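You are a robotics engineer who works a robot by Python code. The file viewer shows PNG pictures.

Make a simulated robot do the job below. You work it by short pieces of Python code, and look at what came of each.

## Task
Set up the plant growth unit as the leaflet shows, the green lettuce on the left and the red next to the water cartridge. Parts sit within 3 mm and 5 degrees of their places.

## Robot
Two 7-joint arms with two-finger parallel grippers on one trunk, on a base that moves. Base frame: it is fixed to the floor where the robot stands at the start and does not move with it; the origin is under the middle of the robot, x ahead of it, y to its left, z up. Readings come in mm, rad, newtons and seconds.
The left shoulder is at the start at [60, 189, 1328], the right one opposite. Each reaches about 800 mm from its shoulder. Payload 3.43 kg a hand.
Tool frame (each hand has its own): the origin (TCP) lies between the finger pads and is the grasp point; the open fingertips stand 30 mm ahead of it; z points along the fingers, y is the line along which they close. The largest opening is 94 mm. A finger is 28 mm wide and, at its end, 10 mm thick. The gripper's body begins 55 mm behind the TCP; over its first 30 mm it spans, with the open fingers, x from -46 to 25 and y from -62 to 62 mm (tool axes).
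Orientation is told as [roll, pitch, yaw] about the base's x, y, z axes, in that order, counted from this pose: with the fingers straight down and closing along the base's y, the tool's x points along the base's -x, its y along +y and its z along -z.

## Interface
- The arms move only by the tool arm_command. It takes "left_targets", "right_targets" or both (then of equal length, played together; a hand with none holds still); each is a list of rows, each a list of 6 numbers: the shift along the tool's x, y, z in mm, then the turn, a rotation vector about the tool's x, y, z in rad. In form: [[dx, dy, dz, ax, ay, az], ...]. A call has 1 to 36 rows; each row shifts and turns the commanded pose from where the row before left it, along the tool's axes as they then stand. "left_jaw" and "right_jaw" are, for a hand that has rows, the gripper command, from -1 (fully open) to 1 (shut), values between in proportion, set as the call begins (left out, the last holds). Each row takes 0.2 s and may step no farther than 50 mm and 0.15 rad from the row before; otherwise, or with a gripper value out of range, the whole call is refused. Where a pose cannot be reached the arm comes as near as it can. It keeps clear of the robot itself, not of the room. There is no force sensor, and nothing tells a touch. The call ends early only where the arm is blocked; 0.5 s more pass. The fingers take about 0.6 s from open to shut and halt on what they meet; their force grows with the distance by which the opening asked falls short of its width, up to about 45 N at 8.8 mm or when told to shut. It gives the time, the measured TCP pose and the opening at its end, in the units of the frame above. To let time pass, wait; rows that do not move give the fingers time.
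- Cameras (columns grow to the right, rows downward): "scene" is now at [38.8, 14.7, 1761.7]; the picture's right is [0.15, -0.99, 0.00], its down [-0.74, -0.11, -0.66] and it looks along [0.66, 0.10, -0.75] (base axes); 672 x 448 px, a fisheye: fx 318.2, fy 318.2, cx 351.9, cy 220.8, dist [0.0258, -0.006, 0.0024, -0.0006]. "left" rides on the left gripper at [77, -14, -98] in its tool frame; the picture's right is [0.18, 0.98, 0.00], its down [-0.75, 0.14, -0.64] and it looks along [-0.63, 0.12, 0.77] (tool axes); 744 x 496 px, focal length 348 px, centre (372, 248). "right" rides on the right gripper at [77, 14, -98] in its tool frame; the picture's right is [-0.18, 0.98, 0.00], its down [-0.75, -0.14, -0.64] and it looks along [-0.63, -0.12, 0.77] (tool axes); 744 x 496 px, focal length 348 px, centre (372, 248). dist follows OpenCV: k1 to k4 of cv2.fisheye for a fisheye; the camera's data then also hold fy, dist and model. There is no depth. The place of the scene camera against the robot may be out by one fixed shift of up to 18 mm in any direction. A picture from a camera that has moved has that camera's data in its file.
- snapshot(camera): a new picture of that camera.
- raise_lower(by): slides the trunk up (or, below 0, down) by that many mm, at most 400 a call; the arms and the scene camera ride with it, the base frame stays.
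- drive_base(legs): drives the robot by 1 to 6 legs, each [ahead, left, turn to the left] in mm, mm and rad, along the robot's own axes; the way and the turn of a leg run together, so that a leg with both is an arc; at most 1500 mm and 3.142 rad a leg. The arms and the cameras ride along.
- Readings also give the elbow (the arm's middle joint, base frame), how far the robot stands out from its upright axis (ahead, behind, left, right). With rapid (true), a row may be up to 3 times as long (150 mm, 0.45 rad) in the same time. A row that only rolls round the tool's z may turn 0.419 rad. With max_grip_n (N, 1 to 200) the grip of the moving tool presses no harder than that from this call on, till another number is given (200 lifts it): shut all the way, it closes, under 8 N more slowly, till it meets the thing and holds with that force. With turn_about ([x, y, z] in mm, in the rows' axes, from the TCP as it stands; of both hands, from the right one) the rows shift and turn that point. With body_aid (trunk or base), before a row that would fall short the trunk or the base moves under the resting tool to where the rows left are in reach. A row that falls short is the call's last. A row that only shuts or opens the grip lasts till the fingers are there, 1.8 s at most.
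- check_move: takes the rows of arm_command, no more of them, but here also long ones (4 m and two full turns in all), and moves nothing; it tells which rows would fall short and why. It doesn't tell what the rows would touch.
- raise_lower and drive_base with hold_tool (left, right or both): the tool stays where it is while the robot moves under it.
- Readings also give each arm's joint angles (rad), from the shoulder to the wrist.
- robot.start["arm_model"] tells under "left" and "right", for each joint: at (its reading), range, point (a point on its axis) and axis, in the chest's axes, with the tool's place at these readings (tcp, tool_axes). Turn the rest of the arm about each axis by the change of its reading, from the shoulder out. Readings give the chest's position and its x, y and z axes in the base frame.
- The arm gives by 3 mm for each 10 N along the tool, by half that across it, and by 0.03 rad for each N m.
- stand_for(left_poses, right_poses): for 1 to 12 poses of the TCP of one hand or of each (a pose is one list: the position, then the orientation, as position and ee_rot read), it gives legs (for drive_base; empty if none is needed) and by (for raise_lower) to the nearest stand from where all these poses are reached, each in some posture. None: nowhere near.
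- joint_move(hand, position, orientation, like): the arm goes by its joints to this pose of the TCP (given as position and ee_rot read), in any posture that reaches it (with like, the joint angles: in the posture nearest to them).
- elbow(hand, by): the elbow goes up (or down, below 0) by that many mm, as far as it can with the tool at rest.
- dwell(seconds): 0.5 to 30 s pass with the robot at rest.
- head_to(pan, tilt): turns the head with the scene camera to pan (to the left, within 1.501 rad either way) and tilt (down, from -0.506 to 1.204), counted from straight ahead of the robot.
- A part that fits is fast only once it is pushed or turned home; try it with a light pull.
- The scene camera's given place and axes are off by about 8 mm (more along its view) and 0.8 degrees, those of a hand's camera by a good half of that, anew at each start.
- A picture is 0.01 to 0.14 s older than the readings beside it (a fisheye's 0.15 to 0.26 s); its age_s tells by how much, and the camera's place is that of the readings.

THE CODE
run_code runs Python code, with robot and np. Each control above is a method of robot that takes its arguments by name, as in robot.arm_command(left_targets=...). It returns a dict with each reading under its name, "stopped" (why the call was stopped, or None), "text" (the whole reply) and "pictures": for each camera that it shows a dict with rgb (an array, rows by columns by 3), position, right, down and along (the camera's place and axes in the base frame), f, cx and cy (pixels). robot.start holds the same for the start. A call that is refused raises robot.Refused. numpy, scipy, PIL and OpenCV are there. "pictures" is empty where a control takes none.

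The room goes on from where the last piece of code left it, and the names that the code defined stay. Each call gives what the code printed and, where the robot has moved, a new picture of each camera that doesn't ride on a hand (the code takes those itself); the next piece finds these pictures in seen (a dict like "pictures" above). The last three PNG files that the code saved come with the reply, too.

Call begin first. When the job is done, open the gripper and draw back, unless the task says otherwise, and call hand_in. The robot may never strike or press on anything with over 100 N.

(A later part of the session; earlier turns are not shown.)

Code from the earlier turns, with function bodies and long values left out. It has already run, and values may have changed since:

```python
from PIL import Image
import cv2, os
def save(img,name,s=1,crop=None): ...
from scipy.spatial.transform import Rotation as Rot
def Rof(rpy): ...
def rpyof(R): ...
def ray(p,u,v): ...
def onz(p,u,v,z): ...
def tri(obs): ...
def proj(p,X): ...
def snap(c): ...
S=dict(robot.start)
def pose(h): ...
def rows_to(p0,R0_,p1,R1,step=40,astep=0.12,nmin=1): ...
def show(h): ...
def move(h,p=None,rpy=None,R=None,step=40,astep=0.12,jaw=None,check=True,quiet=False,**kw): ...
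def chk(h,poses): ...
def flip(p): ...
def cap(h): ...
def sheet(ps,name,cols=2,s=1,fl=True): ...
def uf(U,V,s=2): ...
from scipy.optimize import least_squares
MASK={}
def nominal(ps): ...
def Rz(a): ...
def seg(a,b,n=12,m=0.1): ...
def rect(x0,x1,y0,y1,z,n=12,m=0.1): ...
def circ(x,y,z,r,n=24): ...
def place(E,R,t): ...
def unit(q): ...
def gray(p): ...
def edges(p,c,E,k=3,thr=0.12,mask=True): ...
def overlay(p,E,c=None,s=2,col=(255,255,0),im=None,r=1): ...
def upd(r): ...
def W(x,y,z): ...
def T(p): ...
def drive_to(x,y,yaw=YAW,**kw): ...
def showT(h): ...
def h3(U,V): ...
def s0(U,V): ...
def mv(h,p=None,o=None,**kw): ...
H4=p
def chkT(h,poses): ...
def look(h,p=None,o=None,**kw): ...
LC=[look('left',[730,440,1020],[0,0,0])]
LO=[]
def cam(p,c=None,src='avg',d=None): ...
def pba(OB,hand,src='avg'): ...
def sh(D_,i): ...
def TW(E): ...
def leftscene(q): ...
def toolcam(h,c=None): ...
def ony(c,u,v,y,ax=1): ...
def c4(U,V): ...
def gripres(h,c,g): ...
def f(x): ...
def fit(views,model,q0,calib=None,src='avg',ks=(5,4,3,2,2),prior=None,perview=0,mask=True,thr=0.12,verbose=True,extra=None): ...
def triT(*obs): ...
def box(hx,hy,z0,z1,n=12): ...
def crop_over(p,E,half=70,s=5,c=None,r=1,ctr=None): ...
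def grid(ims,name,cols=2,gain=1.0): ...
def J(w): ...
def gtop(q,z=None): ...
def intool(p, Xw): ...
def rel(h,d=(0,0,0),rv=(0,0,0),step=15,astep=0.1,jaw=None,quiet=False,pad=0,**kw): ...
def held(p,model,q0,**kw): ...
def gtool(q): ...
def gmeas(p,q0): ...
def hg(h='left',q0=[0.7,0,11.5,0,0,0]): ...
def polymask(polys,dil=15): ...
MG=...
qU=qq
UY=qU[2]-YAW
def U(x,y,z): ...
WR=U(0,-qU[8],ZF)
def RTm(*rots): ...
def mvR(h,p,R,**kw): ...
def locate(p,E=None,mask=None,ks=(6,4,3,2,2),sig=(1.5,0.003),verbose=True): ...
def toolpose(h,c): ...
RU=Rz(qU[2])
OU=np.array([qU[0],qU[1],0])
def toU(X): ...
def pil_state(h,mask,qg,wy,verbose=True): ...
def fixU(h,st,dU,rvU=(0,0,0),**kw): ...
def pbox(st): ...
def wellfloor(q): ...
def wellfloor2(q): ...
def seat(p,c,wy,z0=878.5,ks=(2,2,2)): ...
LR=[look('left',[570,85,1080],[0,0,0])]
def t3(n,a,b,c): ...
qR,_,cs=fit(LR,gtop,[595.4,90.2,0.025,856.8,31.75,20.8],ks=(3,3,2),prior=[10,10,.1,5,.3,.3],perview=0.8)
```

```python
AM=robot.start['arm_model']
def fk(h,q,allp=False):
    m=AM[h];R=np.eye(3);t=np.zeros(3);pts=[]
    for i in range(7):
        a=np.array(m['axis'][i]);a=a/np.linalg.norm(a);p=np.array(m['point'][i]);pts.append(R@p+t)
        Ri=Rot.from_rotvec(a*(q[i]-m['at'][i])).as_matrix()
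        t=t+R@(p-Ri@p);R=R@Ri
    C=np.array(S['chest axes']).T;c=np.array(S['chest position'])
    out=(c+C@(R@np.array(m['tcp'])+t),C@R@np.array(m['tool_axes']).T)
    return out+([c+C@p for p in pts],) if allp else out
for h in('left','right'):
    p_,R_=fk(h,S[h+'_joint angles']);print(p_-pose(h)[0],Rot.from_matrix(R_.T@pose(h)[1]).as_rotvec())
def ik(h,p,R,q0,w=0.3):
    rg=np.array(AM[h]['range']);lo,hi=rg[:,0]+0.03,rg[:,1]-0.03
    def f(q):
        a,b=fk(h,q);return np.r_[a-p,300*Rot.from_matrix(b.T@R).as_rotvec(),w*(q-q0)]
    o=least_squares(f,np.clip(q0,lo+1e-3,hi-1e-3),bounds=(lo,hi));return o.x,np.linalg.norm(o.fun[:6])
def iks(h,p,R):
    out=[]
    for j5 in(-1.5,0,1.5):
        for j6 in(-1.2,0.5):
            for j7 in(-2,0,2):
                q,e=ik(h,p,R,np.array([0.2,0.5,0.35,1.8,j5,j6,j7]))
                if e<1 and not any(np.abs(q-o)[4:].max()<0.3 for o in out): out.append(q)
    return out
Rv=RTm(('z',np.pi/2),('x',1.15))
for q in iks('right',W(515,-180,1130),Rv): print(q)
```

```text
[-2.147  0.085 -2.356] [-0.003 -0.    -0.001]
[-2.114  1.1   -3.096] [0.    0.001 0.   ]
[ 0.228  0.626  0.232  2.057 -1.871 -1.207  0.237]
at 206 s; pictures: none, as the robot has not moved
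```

```python
def jm(h,p,R,like):
    r=upd(robot.joint_move(hand=h,position=[float(x) for x in W(*p)],orientation=[float(x) for x in rpyof(R)],like=[float(x) for x in like]));showT(h);return r
mv('right',[480,-330,1140],[0,0,0])
q=iks('right',W(480,-280,1150),Rv);print(q)
jm('right',(480,-280,1150),Rv,q[0])
mvR('right',(520,-170,1150),Rv)
pg1=look('right');tl1=pose('left')
mv('left',[520,30,1080],[0,0,0])
pg2=look('right');tl2=pose('left')
def toolgrid(tl,ax):
    E=[]
    for z in range(-140,31,10):
        for y in range(-80,81,10):
            E.append([0,y,z] if ax=='y' else [y+20,0,z])
    return np.array(E)@tl[1].T+tl[0]
for n,pg_,tl,ax in(('a.png',pg1,tl1,'y'),('b.png',pg2,tl2,'x')):
    im=overlay(pg_,toolgrid(tl,ax),s=4,r=1.2);im=overlay(pg_,tl[0][None],s=4,r=4,col=(255,0,0),im=im)
    Image.fromarray(np.clip(im[600:1900,800:2100]*1.4,0,255).astype(np.uint8)).save(n)
```

```text
right T [ 477.717 -328.125 1140.4  ] [-0.005 -0.005  0.   ] w 94.0 J [0.122, 0.161, 0.216, 2.222, -0.01, 0.538, -0.093]
[array([ 0.548,  0.567,  0.235,  2.048, -2.188, -1.309,  0.26 ])]
right T [ 480.173 -280.863 1149.4  ] [ 0.005 -1.149  1.567] w 94.0 J [0.552, 0.635, 0.105, 2.131, -2.189, -1.299, 0.243]
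right T [ 521.125 -169.823 1151.3  ] [ 0.01  -1.149  1.566] w 94.0 J [0.195, 0.62, 0.124, 2.119, -1.864, -1.215, 0.295]
left T [ 520.585   31.325 1079.3  ] [-0.001 -0.001  0.002] w 62.0 J [-0.164, 0.353, 0.356, 1.97, -0.002, 0.461, 0.148]
at 215 s; pictures: scene, a.png, b.png
```

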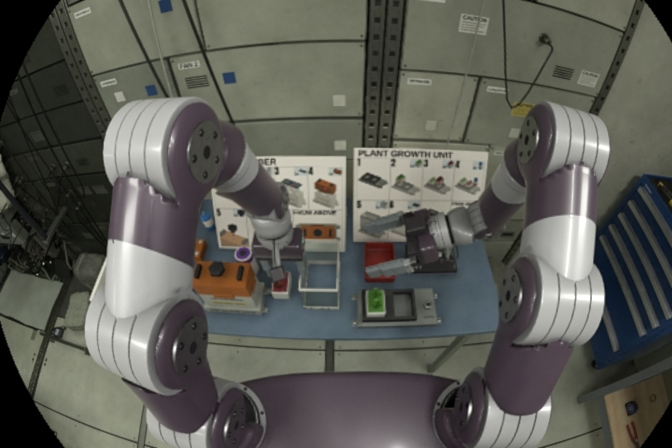

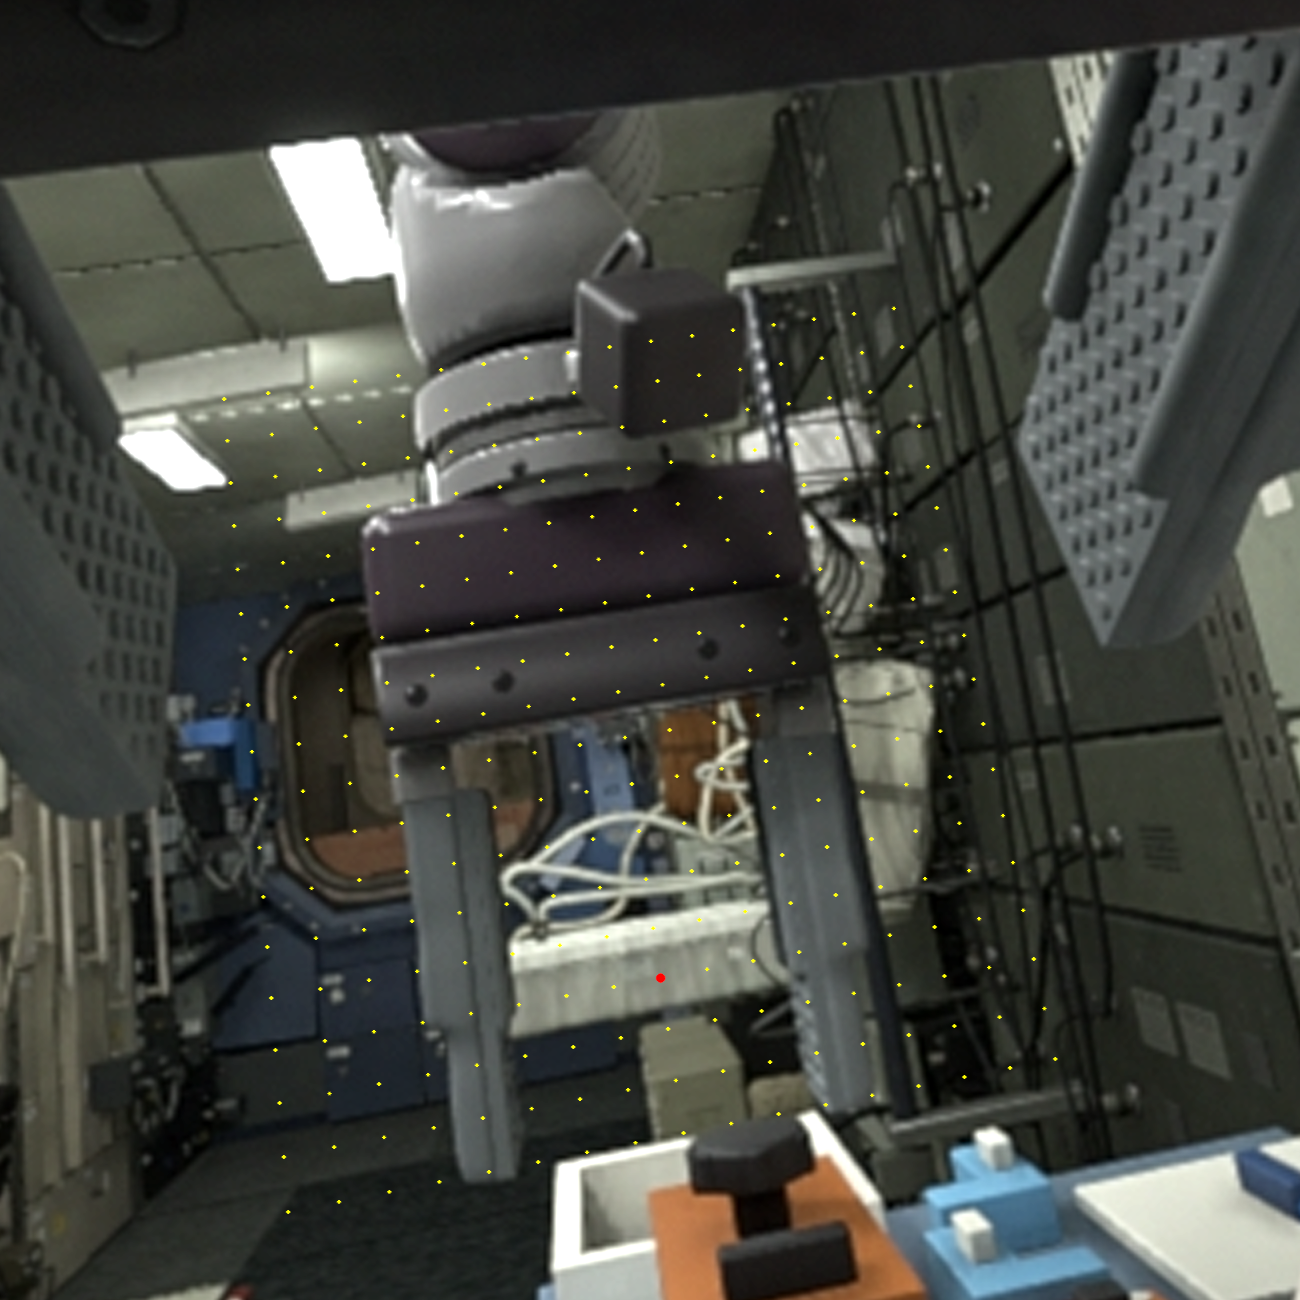

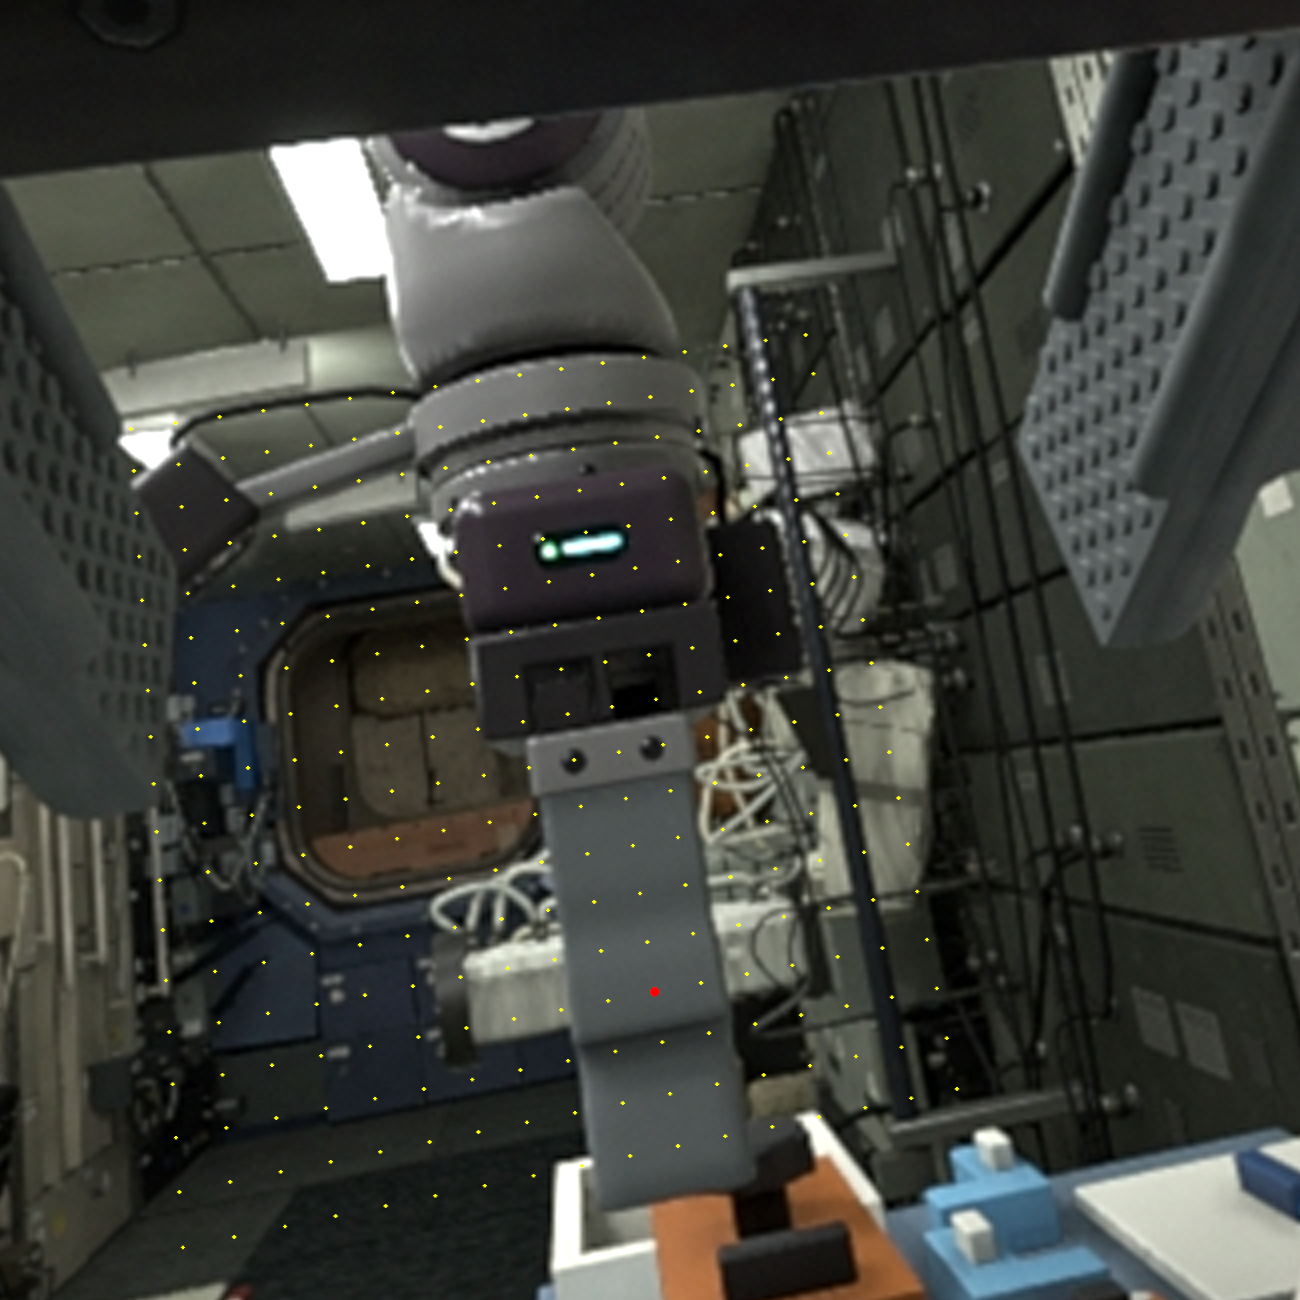

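```python
mvR('right',(500,-330,1100),RTm(('z',np.pi/2),('x',0.9)))
qR[3:]=856.8,31.75,20.8
mv('left',[595.7,90.3,1040],[0,0,0.026],step=20)
p=look('left',[595.7,90.3,975],[0,0,0.026],step=12)
def gmeas(p,q0,ks=(3,2,2)):
    q,_,cs=fit([p],gtop,q0,ks=ks,prior=[10,10,.1,2,.02,.02],mask=False,verbose=False)
    X=intool(p,W(q[0],q[1],q[3]));d=intool(p,W(q[0]-100*np.cos(q[2]),q[1]-100*np.sin(q[2]),q[3]))-X
    print('top in tool',X,'yaw in tool',round(np.arctan2(d[1],d[0]),4),'q',q[:4]);return q,X,np.arctan2(d[1],d[0])
q,X,a=gmeas(p,qR)
p=look('left',[595.7,90.3,915],[0,0,0.026],step=8);q,X,a=gmeas(p,qR,(4,3,2))
Image.fromarray(overlay(p,gtop(q))).save('a.png')
```

```text
right T [ 500.674 -330.265 1098.1  ] [-0.001 -0.907  1.566] w 94.0 J [0.579, 0.696, 0.117, 1.998, -2.297, -1.105, 0.311]
left T [ 595.001   90.217 1039.7  ] [-0.006  0.001  0.022] w 62.0 J [0.009, 0.623, 0.307, 1.67, 0.007, 0.541, -0.012]
left T [596.356  92.961 974.7  ] [0.008 0.002 0.031] w 62.0 J [0.01, 0.77, 0.361, 1.595, -0.016, 0.417, 0.016]
top in tool [ -0.116  -3.293 118.761] yaw in tool 0.004 q [596.117  90.645   0.026 855.844]
left T [595.469  88.987 914.2  ] [-0.002 -0.002  0.02 ] w 62.0 J [0.005, 0.923, 0.396, 1.499, 0.005, 0.319, -0.007]
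top in tool [-0.845  1.38  57.847] yaw in tool -0.0046 q [596.011  90.258   0.025 856.708]
at 223 s; pictures: scene, a.png
```

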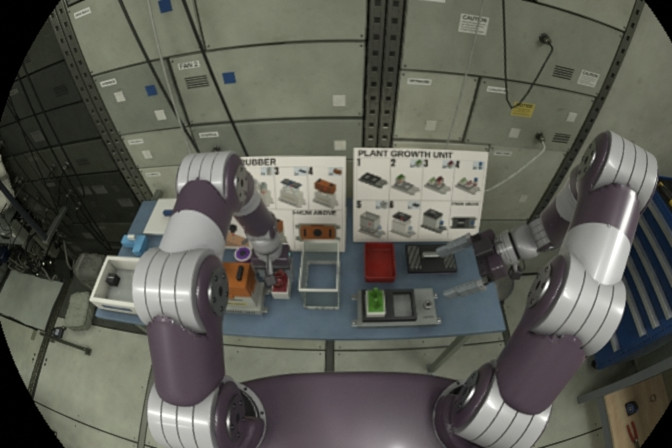

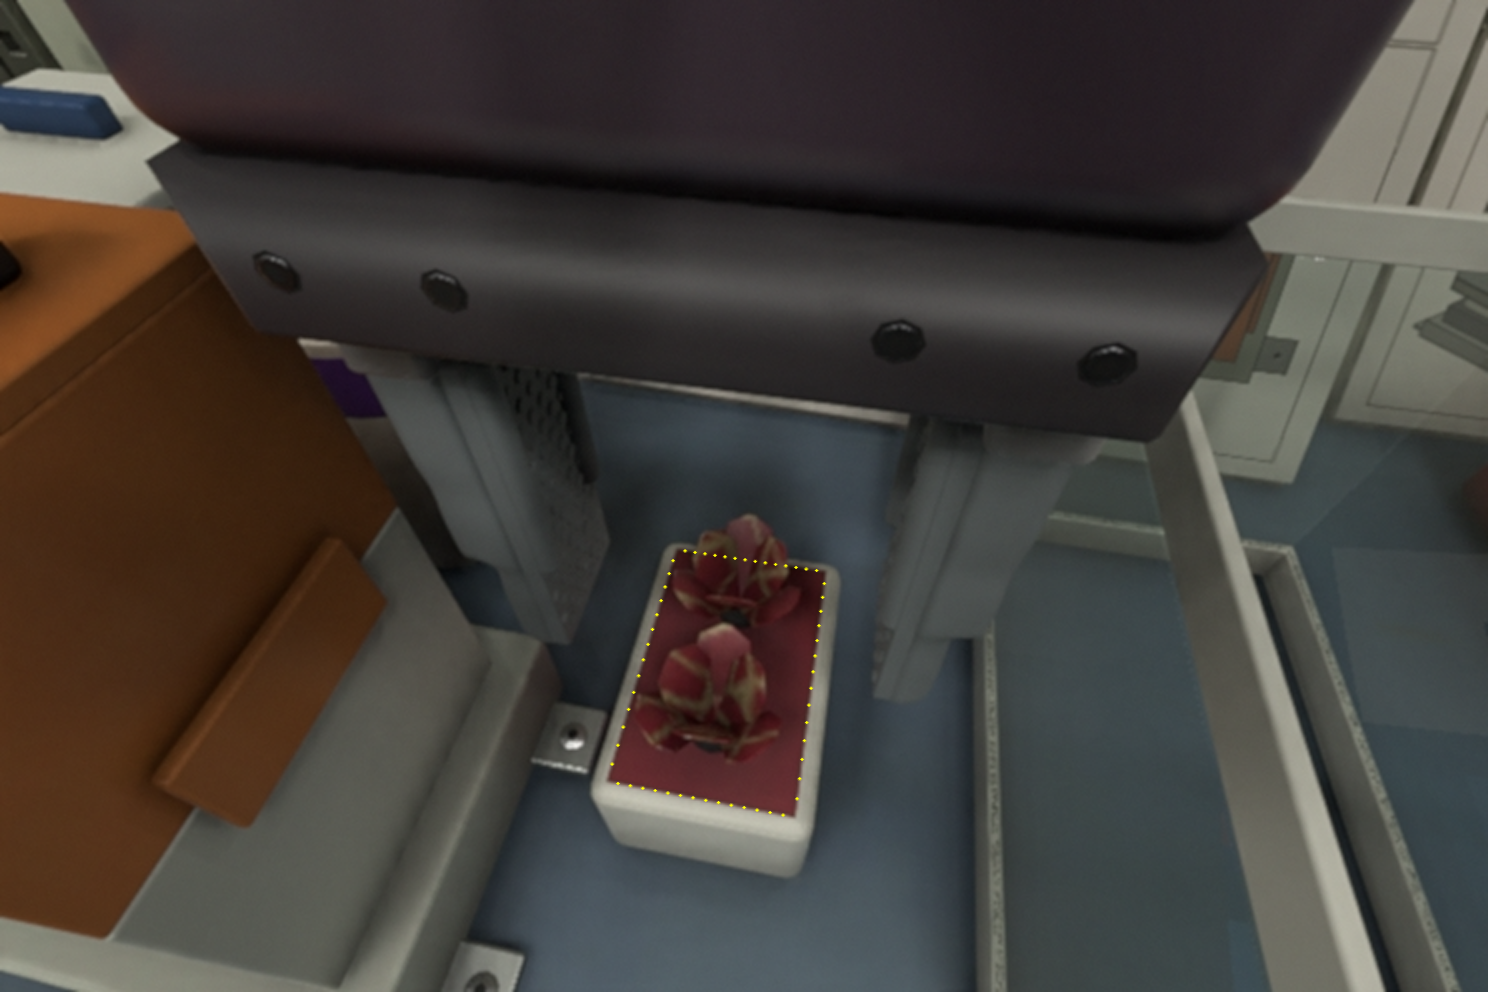

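```python
print('plinth',T(onz(cam(p),*uf(545,655),840)))
rel('left',(0.6*X[0],0.6*X[1],X[2]-30),step=6)
p=look('left');q,X,a=gmeas(p,qR)
rel('left',(0.5*X[0],0.5*X[1],X[2]-12),step=4)
p=look('left');q,X,a=gmeas(p,qR)
assert abs(X[1])<2 and 10<X[2]<14.5
rel('left',jaw=1,max_grip_n=35,pad=6)
p,qg=hg(q0=[X[0],0.3,X[2],0,0,0]);qg0=qg.copy()
rel('left',(0,0,-5),step=2.5);p,qg=hg(q0=qg0)
Image.fromarray(overlay(p,gtool(qg),toolcam('left'))).save('a.png')
```

```text
plinth [596.837 141.963 840.   ]
left T [596.377  90.    885.6  ] [-0.002 -0.002  0.02 ] w 62.0 J [0.009, 1.011, 0.4, 1.431, 0.005, 0.295, -0.01]
top in tool [ 1.072  0.145 28.009] yaw in tool -0.0044 q [595.93   90.378   0.025 857.238]
left T [595.895  89.385 870.2  ] [ 0.    -0.002  0.02 ] w 62.0 J [0.007, 1.054, 0.401, 1.4, 0.005, 0.281, -0.01]
top in tool [ 0.609  0.735 13.395] yaw in tool -0.0049 q [595.489  90.121   0.025 856.908]
left T [595.525  89.204 869.8  ] [0.    0.    0.022] w 49.6 J [0.005, 1.056, 0.401, 1.398, 0.0, 0.284, -0.003]
held [ 0.658  0.384 12.965 -0.002 -0.001  0.002] w 49.6 t 230.0
left T [596.147  89.644 873.2  ] [0.   0.   0.02] w 49.6 J [0.005, 1.044, 0.401, 1.407, 0.0, 0.29, -0.003]
held [ 0.66   0.382 12.979 -0.002  0.     0.002] w 49.6 t 231.2
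at 231 s; pictures: scene, a.png
```

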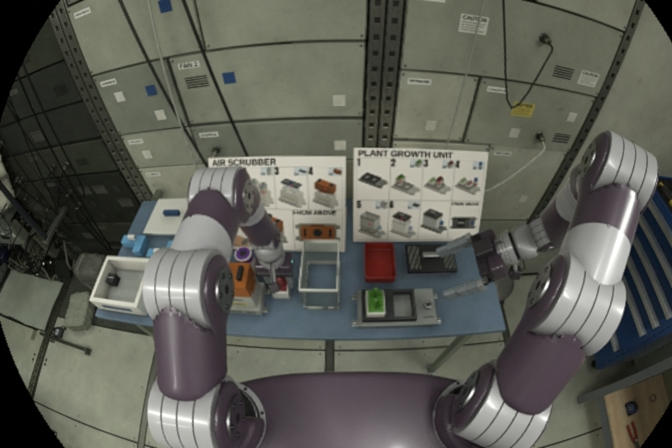

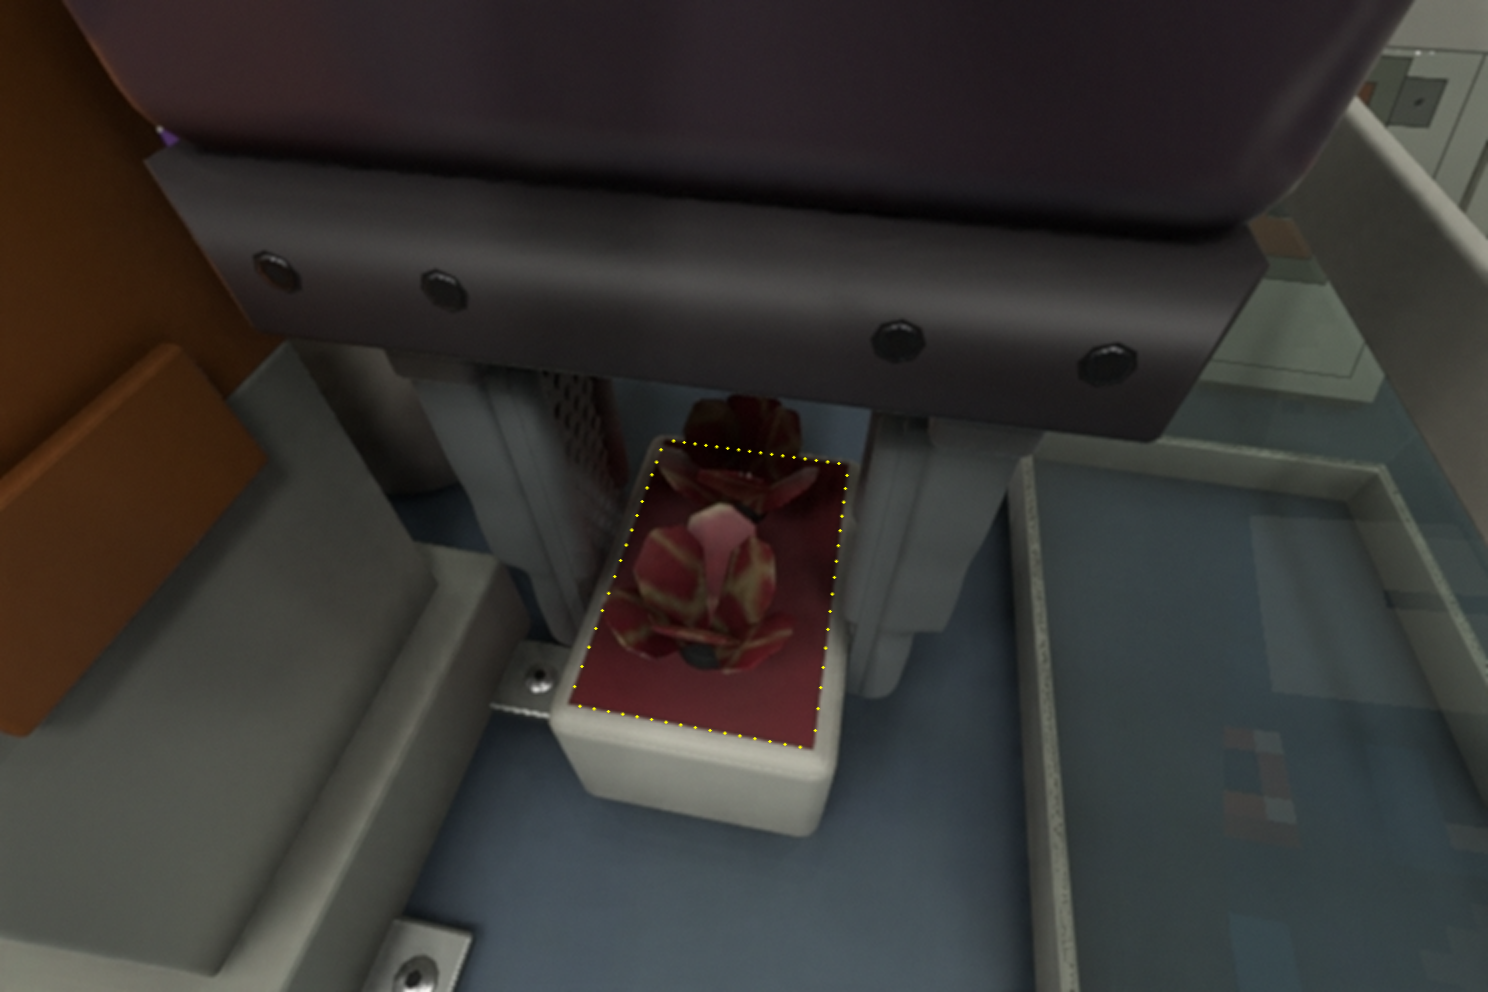

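```python
for dz in (15,25,40,70):
    rel('left',(0,0,-dz),step=5);p,qg=hg(q0=qg0)
    if abs(qg[2]-qg0[2])>1 or abs(S['left_gripper_width']-49.5)>1: print('SLIP');break
```

```text
left T [596.426  90.726 889.6  ] [ 0.    -0.001  0.02 ] w 49.6 J [0.009, 0.997, 0.401, 1.44, 0.0, 0.302, -0.007]
held [ 0.651  0.388 12.968 -0.001 -0.001  0.002] w 49.6 t 232.8
left T [596.237  90.175 916.1  ] [ 0.    -0.001  0.02 ] w 49.6 J [0.007, 0.922, 0.396, 1.489, 0.0, 0.333, -0.003]
held [ 0.605  0.381 13.042 -0.004 -0.002  0.002] w 49.6 t 234.6
left T [593.709  91.474 955.   ] [ 0.    -0.001  0.02 ] w 49.6 J [0.009, 0.808, 0.389, 1.564, 0.0, 0.38, -0.007]
held [ 0.545  0.38  12.85   0.    -0.014  0.003] w 49.6 t 237.0
left T [ 596.21    90.782 1024.9  ] [ 0.    -0.001  0.02 ] w 49.6 J [0.009, 0.642, 0.346, 1.642, 0.0, 0.511, -0.007]
held [ 0.614  0.408 12.835  0.009 -0.008  0.003] w 49.6 t 240.7
at 241 s; pictures: scene
```

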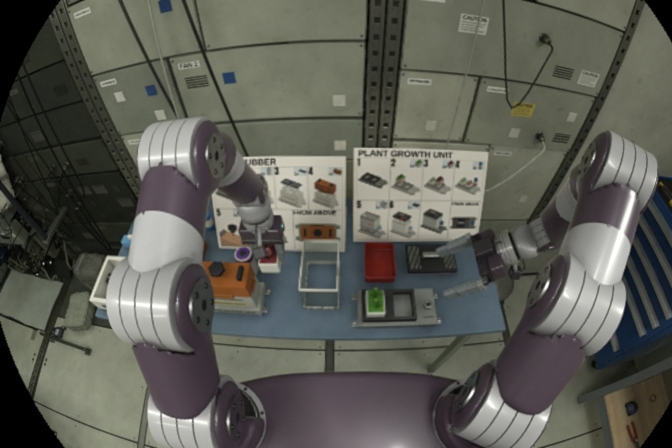

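```python
mv('left',[570,85,1040],[0,0,0.01],step=12)
drive_to(120,-330);showT('left');showT('right');p,qg=hg(q0=qg0)
upd(robot.raise_lower(by=-70,hold_tool='both'))
mv('left',[WR[0],WR[1],1000],[0,0,UY],step=15)
mv('left',[WR[0]+0.5,WR[1],935],[0,0,UY],step=10)
Rs2=RTm(('z',np.pi/2),('x',0.75))
chk('right',[(W(530,-450,1000),Rs2),(W(530,-420,930),Rs2)])
```

```text
left T [ 569.403   84.632 1041.3  ] [-0.006 -0.002  0.013] w 49.6 J [-0.002, 0.532, 0.374, 1.759, 0.017, 0.473, -0.019]
base [ 118.933 -325.612] -0.206 [491.0, 244.0, 265.0, 444.0]
left T [ 565.094 -140.668 1041.1  ] [-0.004  0.    -0.003] w 49.6 J [-0.003, 0.534, 0.372, 1.758, 0.01, 0.476, -0.014]
right T [ 489.939 -554.69  1096.4  ] [ 0.001 -0.907  1.551] w 94.0 J [0.581, 0.696, 0.117, 1.998, -2.299, -1.103, 0.311]
held [ 0.563  0.374 12.851  0.003 -0.012  0.004] w 49.6 t 244.6
left T [ 528.876 -256.625 1001.   ] [0.001 0.    0.005] w 49.6 J [-0.326, 0.422, 0.382, 1.827, 0.002, 0.508, 0.328]
left T [ 532.606 -252.553  934.1  ] [0.    0.002 0.014] w 49.6 J [-0.316, 0.572, 0.452, 1.756, 0.003, 0.361, 0.323]
every row is in reach
at 250 s; pictures: scene
```

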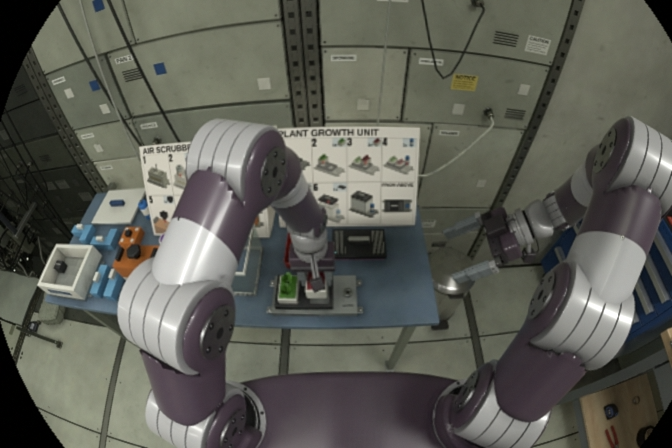

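```python
mvR('right',(530,-450,1000),Rs2);mvR('right',(530,-420,930),Rs2,step=20)
def hull(p,X,c=None,dil=5):
    uv=proj(cam(p) if c is None else c,X[:,:3]);m=np.zeros((496,744),np.uint8)
    cv2.fillConvexPoly(m,cv2.convexHull(np.clip(uv,-3000,3000).astype(np.int32)),1)
    return cv2.dilate(m,np.ones((dil,dil),np.uint8)).astype(bool)
def ubox(x,y,hx,hy,z0,z1): return place(box(hx,hy,z0,z1,4),RU,OU+RU@np.array([x,y,0]))
OCC=[ubox(0,qU[8],37,26,858,880),ubox(0,qU[8],34,20,878,902)]
_locate=locate
def locate(p,E=None,mask=None,**kw):
    m=p.get('mask',True) if mask is None else mask
    m=MASK[p['hand']].copy() if m is True else (np.zeros((496,744),bool) if m is False else m.copy())
    for X in OCC: m|=hull(p,X)
    return _locate(p,E,m,**kw)
st=pil_state('left',MG,qg0,-qU[8])
fixU('left',st,[-0.7*st['e'][0],-0.7*st['e'][1],10-st['e'][2]],-0.5*st['rv'],step=4)
st=pil_state('left',MG,qg0,-qU[8])
pr=cap('right');cr=locate(pr)
def both(st,pr,cr): grid([crop_over(pr,np.vstack([pbox(st),unit(qU)]),80,5,cr,ctr=st['top']+[0,0,-35]),crop_over(st['p'],np.vstack([pbox(st),unit(qU)]),200,2,st['c'],ctr=st['top']+[0,0,-35])],'a.png',gain=1.6)
both(st,pr,cr)
```

```text
right T [ 532.707 -451.648 1003.2  ] [ 0.003 -0.747  1.566] w 94.0 J [0.211, 0.665, 0.183, 1.976, -2.07, -0.859, 0.417]
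right T [ 529.231 -418.235  926.4  ] [-0.004 -0.748  1.574] w 94.0 J [0.122, 0.833, 0.29, 1.873, -1.838, -0.775, 0.201]
 loc n 71 med 0.15 [-0.358  0.506  0.939  0.148 -0.161 -0.129]
held [ 0.595  0.394 13.111] | bottom rel. well rim [ 0.286  2.887 26.064] rot [0.002 0.002 0.003]
left T [ 531.677 -253.468  917.7  ] [0.    0.003 0.014] w 49.6 J [-0.321, 0.618, 0.468, 1.73, 0.003, 0.326, 0.328]
 loc n 71 med 0.17 [-0.889 -0.434  0.412  0.505  0.702  0.013]
held [ 0.59   0.394 13.114] | bottom rel. well rim [0.138 0.931 8.512] rot [0.001 0.002 0.003]
 loc n 108 med 0.4 [ 0.811 -1.048 -1.243 -0.263  0.882 -1.032]
at 256 s; pictures: scene, a.png
```

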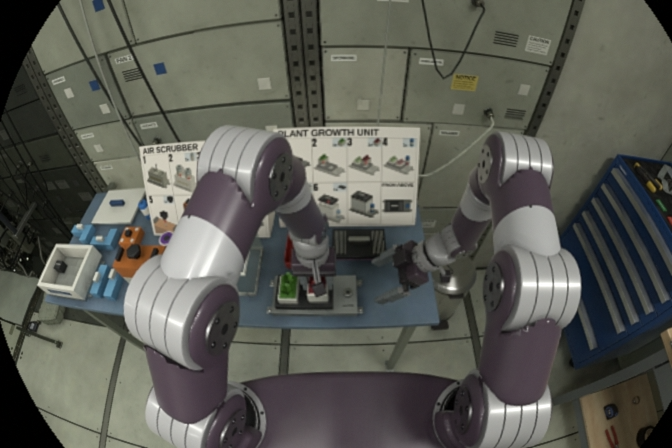

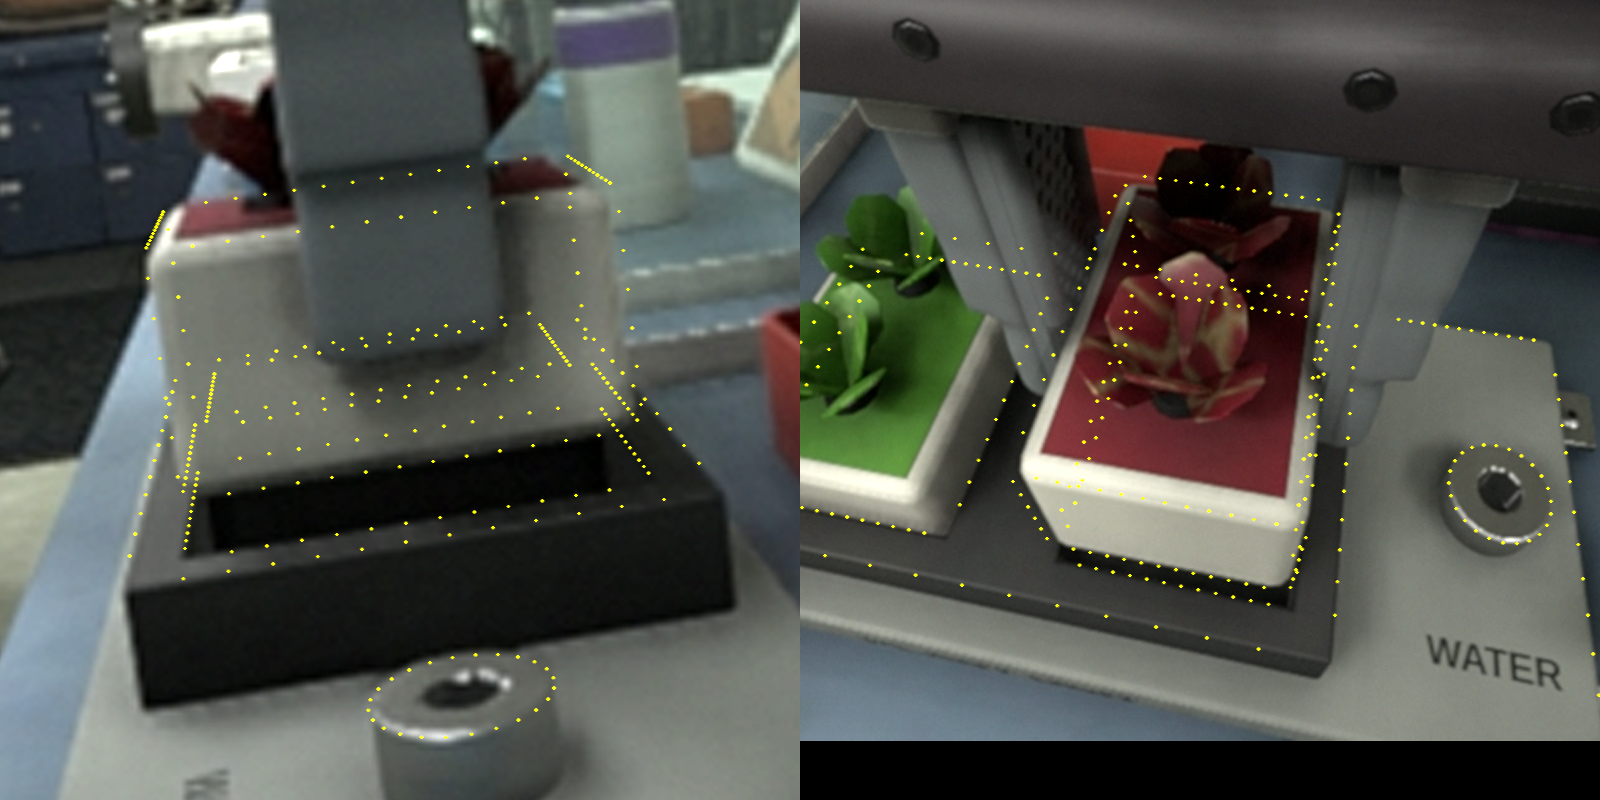

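```python
fixU('left',st,[0,-0.7*st['e'][1],2.5-st['e'][2]],step=2);st=pil_state('left',MG,qg0,-qU[8])
if abs(st['e'][1])>0.6 or abs(st['e'][0])>0.9:
    fixU('left',st,[-0.6*st['e'][0],-0.6*st['e'][1],0],step=2);st=pil_state('left',MG,qg0,-qU[8])
if abs(st['e'][0])<1.0 and abs(st['e'][1])<0.8:
    fixU('left',st,[0,0,-5-st['e'][2]],step=1.5);st=pil_state('left',MG,qg0,-qU[8])
    if st['e'][2]<-3 and abs(st['qg'][2]-13)<0.6:
        fixU('left',st,[0,0,-13-st['e'][2]],step=2);st=pil_state('left',MG,qg0,-qU[8])
pr=cap('right');both(st,pr,cr)
```

```text
left T [ 532.529 -255.536  911.8  ] [0.    0.002 0.014] w 49.6 J [-0.323, 0.635, 0.471, 1.719, 0.003, 0.316, 0.33]
 loc n 70 med 0.23 [-0.319  0.404  0.648  0.737  0.714  0.62 ]
held [ 0.577  0.388 13.094] | bottom rel. well rim [0.422 0.096 2.42 ] rot [0.001 0.001 0.003]
left T [ 532.208 -256.422  904.6  ] [0.    0.002 0.014] w 49.6 J [-0.325, 0.654, 0.476, 1.707, 0.003, 0.304, 0.332]
 loc n 57 med 0.18 [ 0.396  0.192  0.882  1.813  0.999 -0.387]
held [ 0.591  0.385 13.051] | bottom rel. well rim [ 0.415 -0.524 -4.515] rot [-0.     0.     0.002]
left T [ 530.734 -254.795  897.5  ] [0.    0.    0.013] w 49.6 J [-0.326, 0.672, 0.485, 1.698, -0.003, 0.283, 0.339]
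 loc n 58 med 0.17 [-0.572 -0.258  0.785  1.267  0.189 -0.384]
held [ 0.587  0.382 13.044] | bottom rel. well rim [ -0.173  -0.524 -12.675] rot [ 0.002 -0.004 -0.001]
at 261 s; pictures: scene, a.png
```

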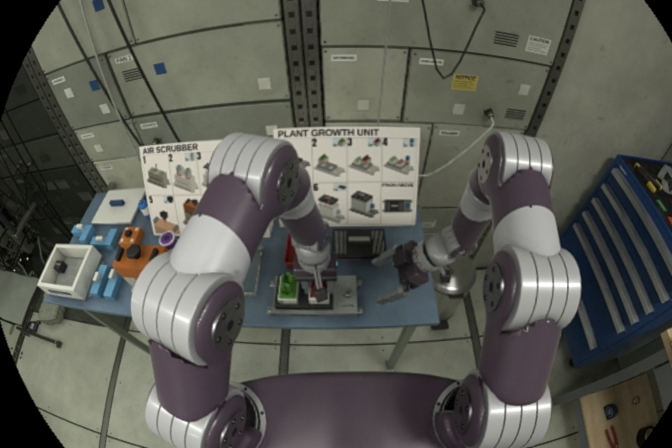

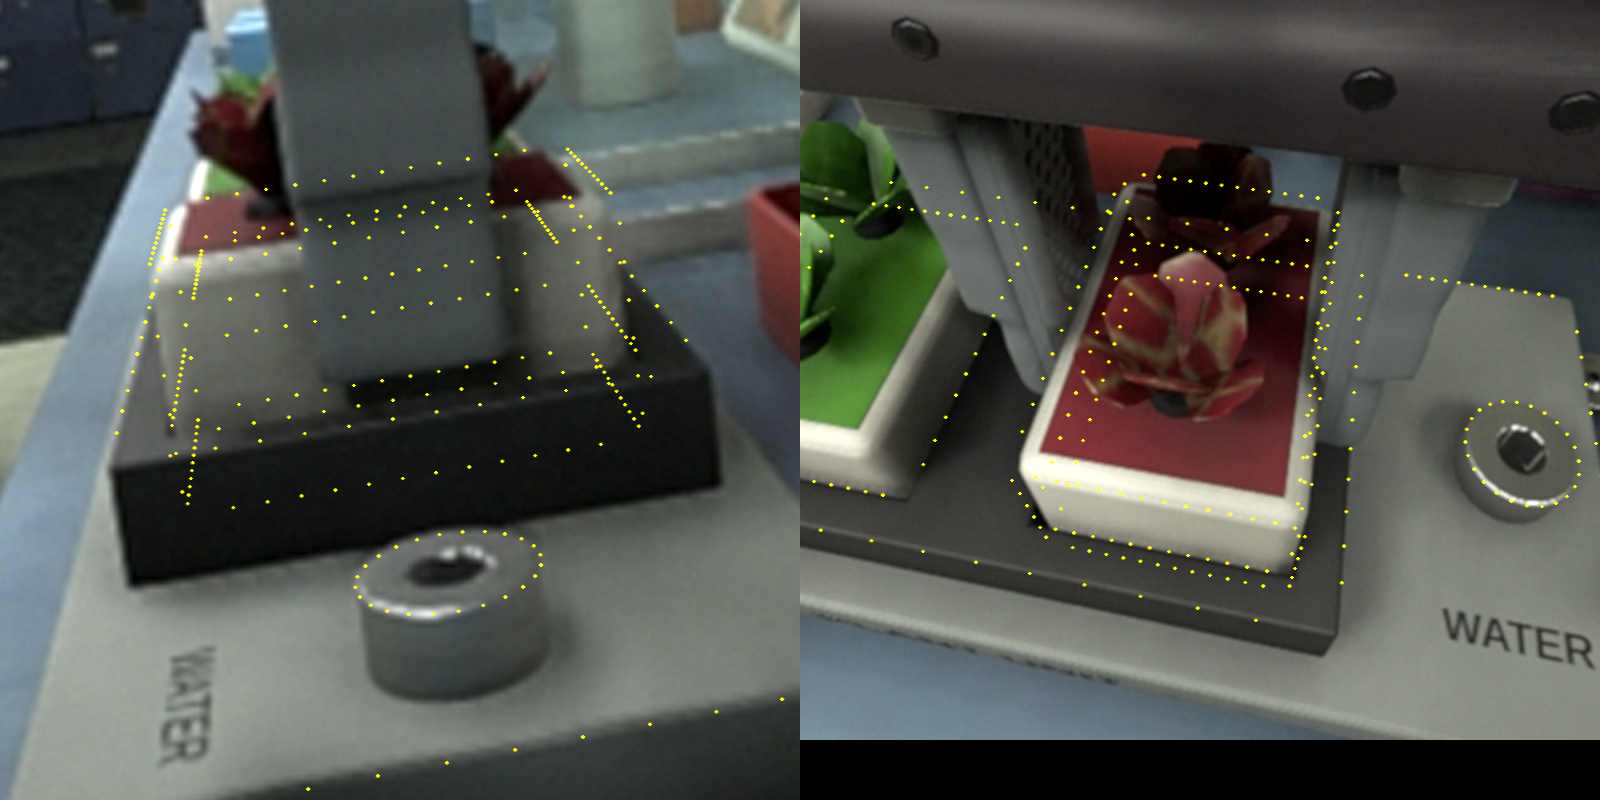

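```python
fixU('left',st,[0,0,-18.2-st['e'][2]],step=1.5);st=pil_state('left',MG,qg0,-qU[8])
rel('left',jaw=J(58),pad=4)
rel('left',(0,0,-30),step=6);rel('left',(0,0,-50),step=20,jaw=-1)
OCC+=[ubox(0,-qU[8],37,26,858,880),ubox(0,-qU[8],34,20,878,902)]
p=look('left');c=locate(p);q,E=seat(p,c,-qU[8]);q,E2=seat(p,c,qU[8])
pr=cap('right')
Image.fromarray(overlay(p,np.vstack([E,E2]),c)).save('a.png');save(np.clip(flip(pr)*1.3,0,255).astype(np.uint8),'b.png',4,(220,190,520,420))
```

```text
left T [ 532.871 -256.178  891.   ] [0.    0.002 0.013] w 49.6 J [-0.326, 0.688, 0.489, 1.688, 0.0, 0.278, 0.335]
 loc n 54 med 0.2 [-1.164  0.364  0.934  0.182  1.021  0.285]
held [ 0.603  0.391 13.05 ] | bottom rel. well rim [ -0.05   -0.699 -18.431] rot [-0.001  0.001  0.001]
left T [ 532.76  -256.611  891.4  ] [0.002 0.002 0.013] w 58.5 J [-0.326, 0.688, 0.487, 1.688, -0.002, 0.279, 0.337]
left T [ 531.502 -256.471  919.7  ] [0.    0.002 0.013] w 58.5 J [-0.328, 0.609, 0.468, 1.731, -0.002, 0.332, 0.339]
left T [ 529.638 -254.928  969.9  ] [-0.001 -0.002  0.012] w 94.3 J [-0.326, 0.485, 0.428, 1.794, 0.0, 0.431, 0.335]
 loc n 63 med 0.18 [-0.27   0.143  0.193 -0.105 -0.064  0.979]
seat (dx,dy,top z, rot) [  0.417  -0.414 875.698  -0.006  -0.006  -0.002]
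seat (dx,dy,top z, rot) [ -0.104  -0.432 877.505   0.002   0.001   0.   ]
at 268 s; pictures: scene, a.png, b.png
```

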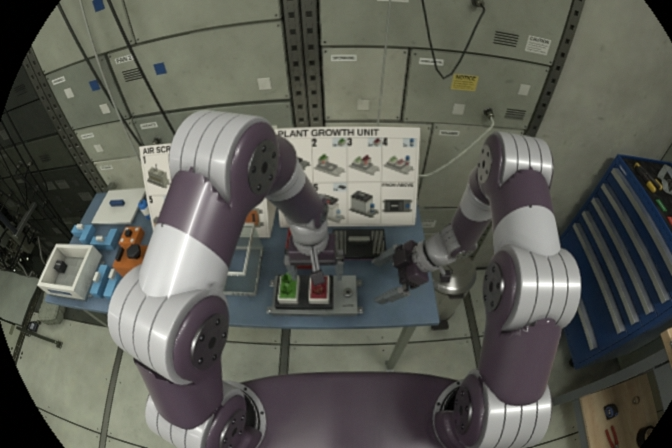

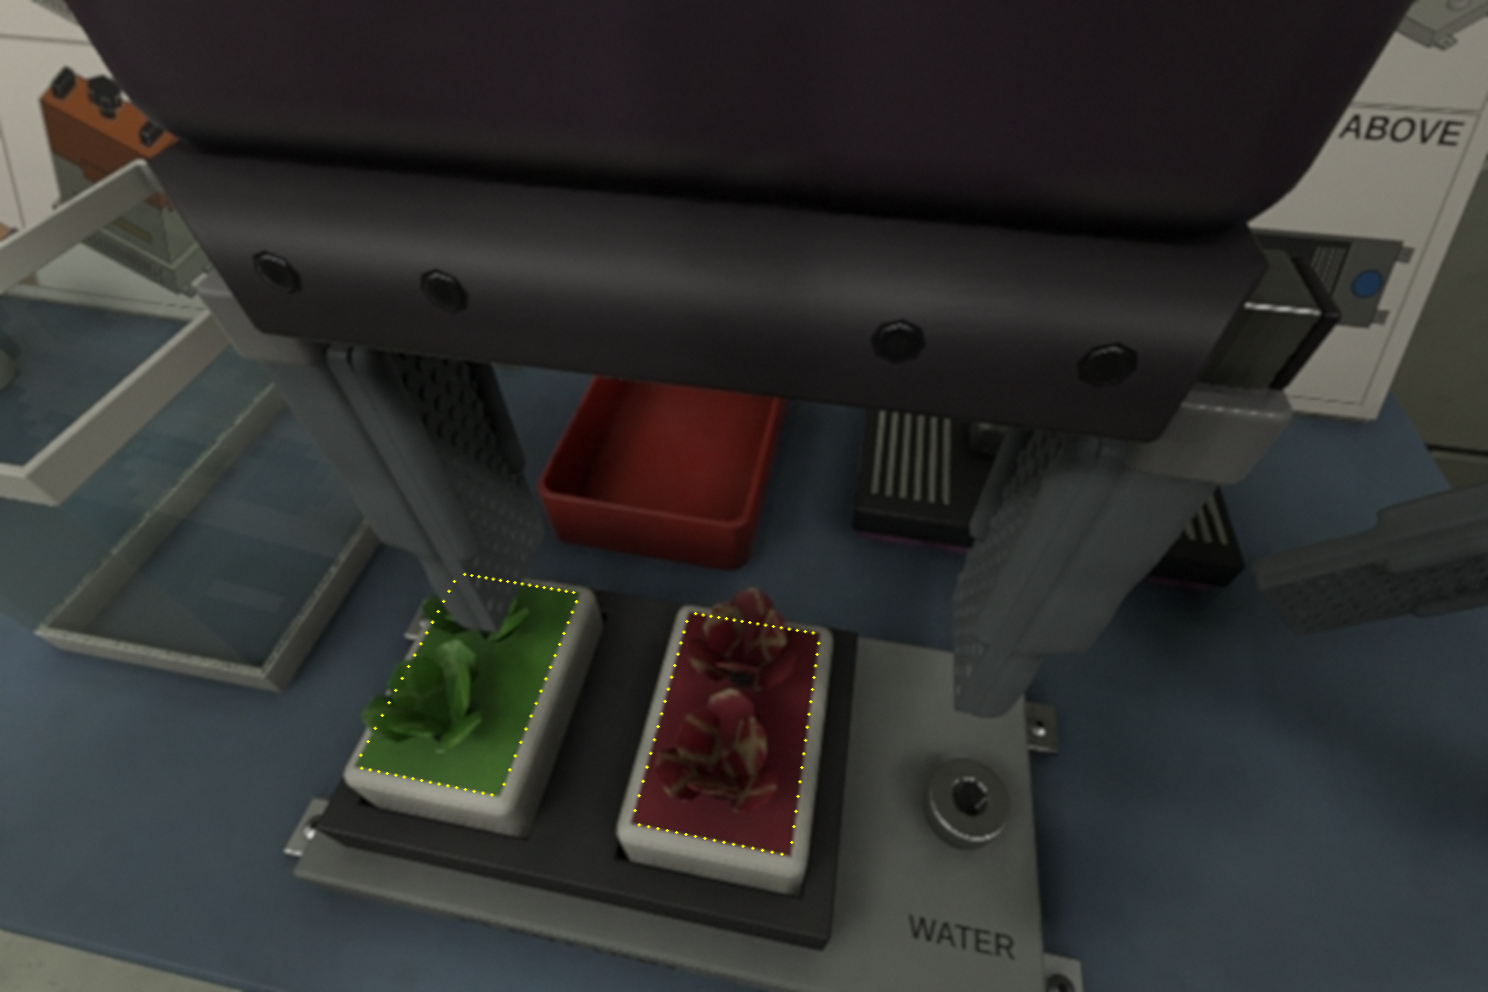

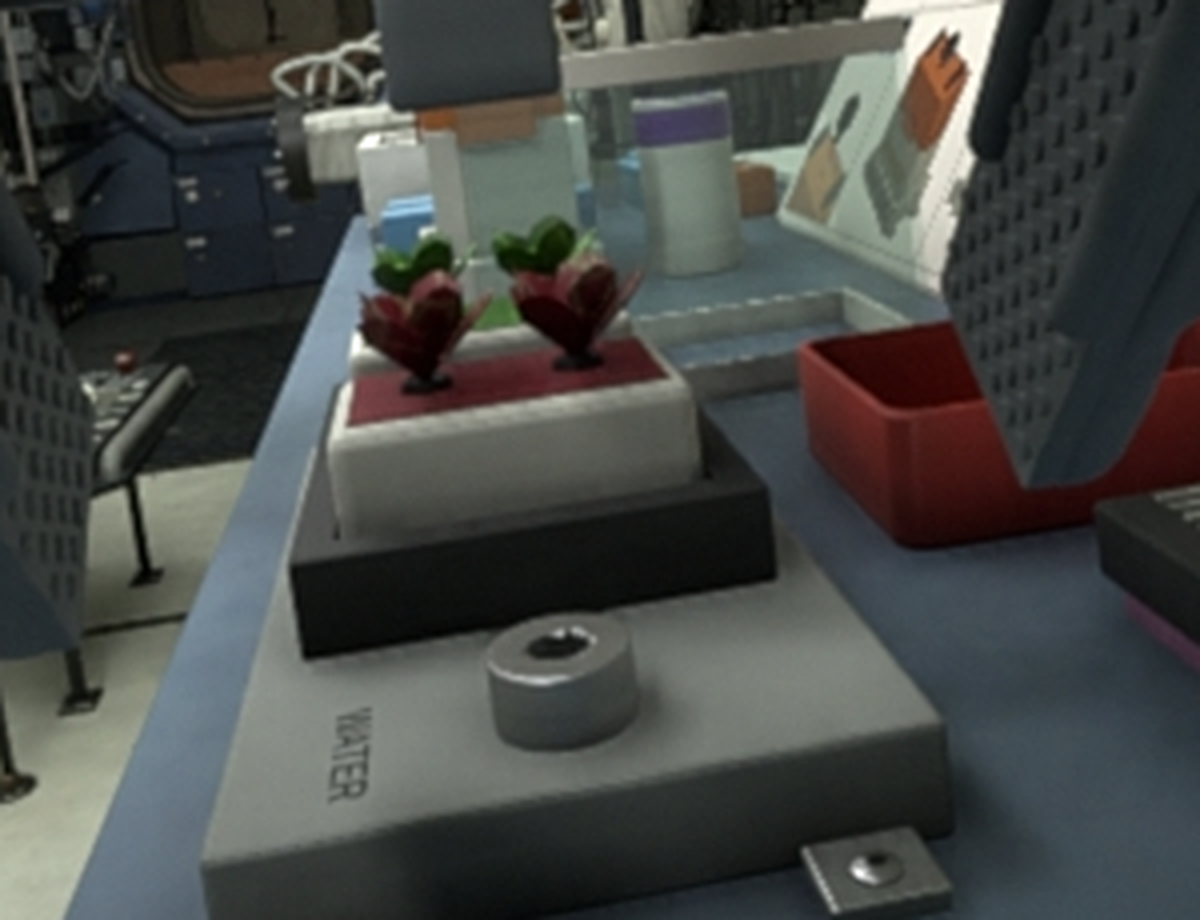

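```python
print('leaf BL',triT((LC[0],1018,876,2),(LO[1],1127-744,238,1),(LO[3],1270-744,834-496,1)))
print('leaf edge pt',T(onz(cam(H4) if False else H4,180+818/4,130+322/4,1082)))
mvR('right',(500,-560,1040),RTm(('z',np.pi/2),('x',0.9)))
mv('left',[510,-170,1040],[0,0,0])
upd(robot.raise_lower(by=80));showT('left');showT('right')
drive_to(120,300);drive_to(290,300);showT('left');showT('right')
CV=[look('left',[760,450,1040],[0,0,0])]
save(flip(CV[0]),'a.png',2)
```

```text
leaf BL (array([731.67 , 328.897, 824.501]), array([0.464, 0.519, 0.1  ]))
leaf edge pt [ 885.124  336.409 1082.   ]
right T [ 498.655 -559.573 1041.7  ] [ 0.004 -0.898  1.567] w 94.0 J [0.572, 0.66, 0.152, 1.923, -2.335, -1.152, 0.374]
left T [ 513.477 -169.927 1038.6  ] [-0.003  0.     0.003] w 94.3 J [-0.091, 0.25, 0.387, 1.957, 0.005, 0.548, 0.086]
left T [ 511.962 -169.536 1118.5  ] [0.    0.003 0.004] w 94.3 J [-0.093, 0.253, 0.365, 1.967, -0.002, 0.559, 0.094]
right T [ 498.425 -558.497 1122.6  ] [ 0.005 -0.901  1.569] w 94.0 J [0.571, 0.677, 0.103, 1.953, -2.337, -1.155, 0.375]
base [120.634 306.257] -0.204 [439.0, 244.0, 258.0, 450.0]
base [292.761 296.184] -0.203 [440.0, 243.0, 259.0, 449.0]
left T [ 686.16   459.601 1118.1  ] [0.002 0.    0.011] w 94.3 J [-0.093, 0.251, 0.365, 1.969, -0.002, 0.559, 0.094]
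right T [ 674.278   71.505 1120.9  ] [ 0.005 -0.902  1.571] w 94.0 J [0.572, 0.677, 0.103, 1.955, -2.339, -1.157, 0.375]
left T [ 760.339  450.843 1042.9  ] [ 0.003  0.    -0.001] w 94.3 J [-0.101, 0.599, 0.363, 1.651, -0.005, 0.527, 0.098]
at 280 s; pictures: scene, a.png
```

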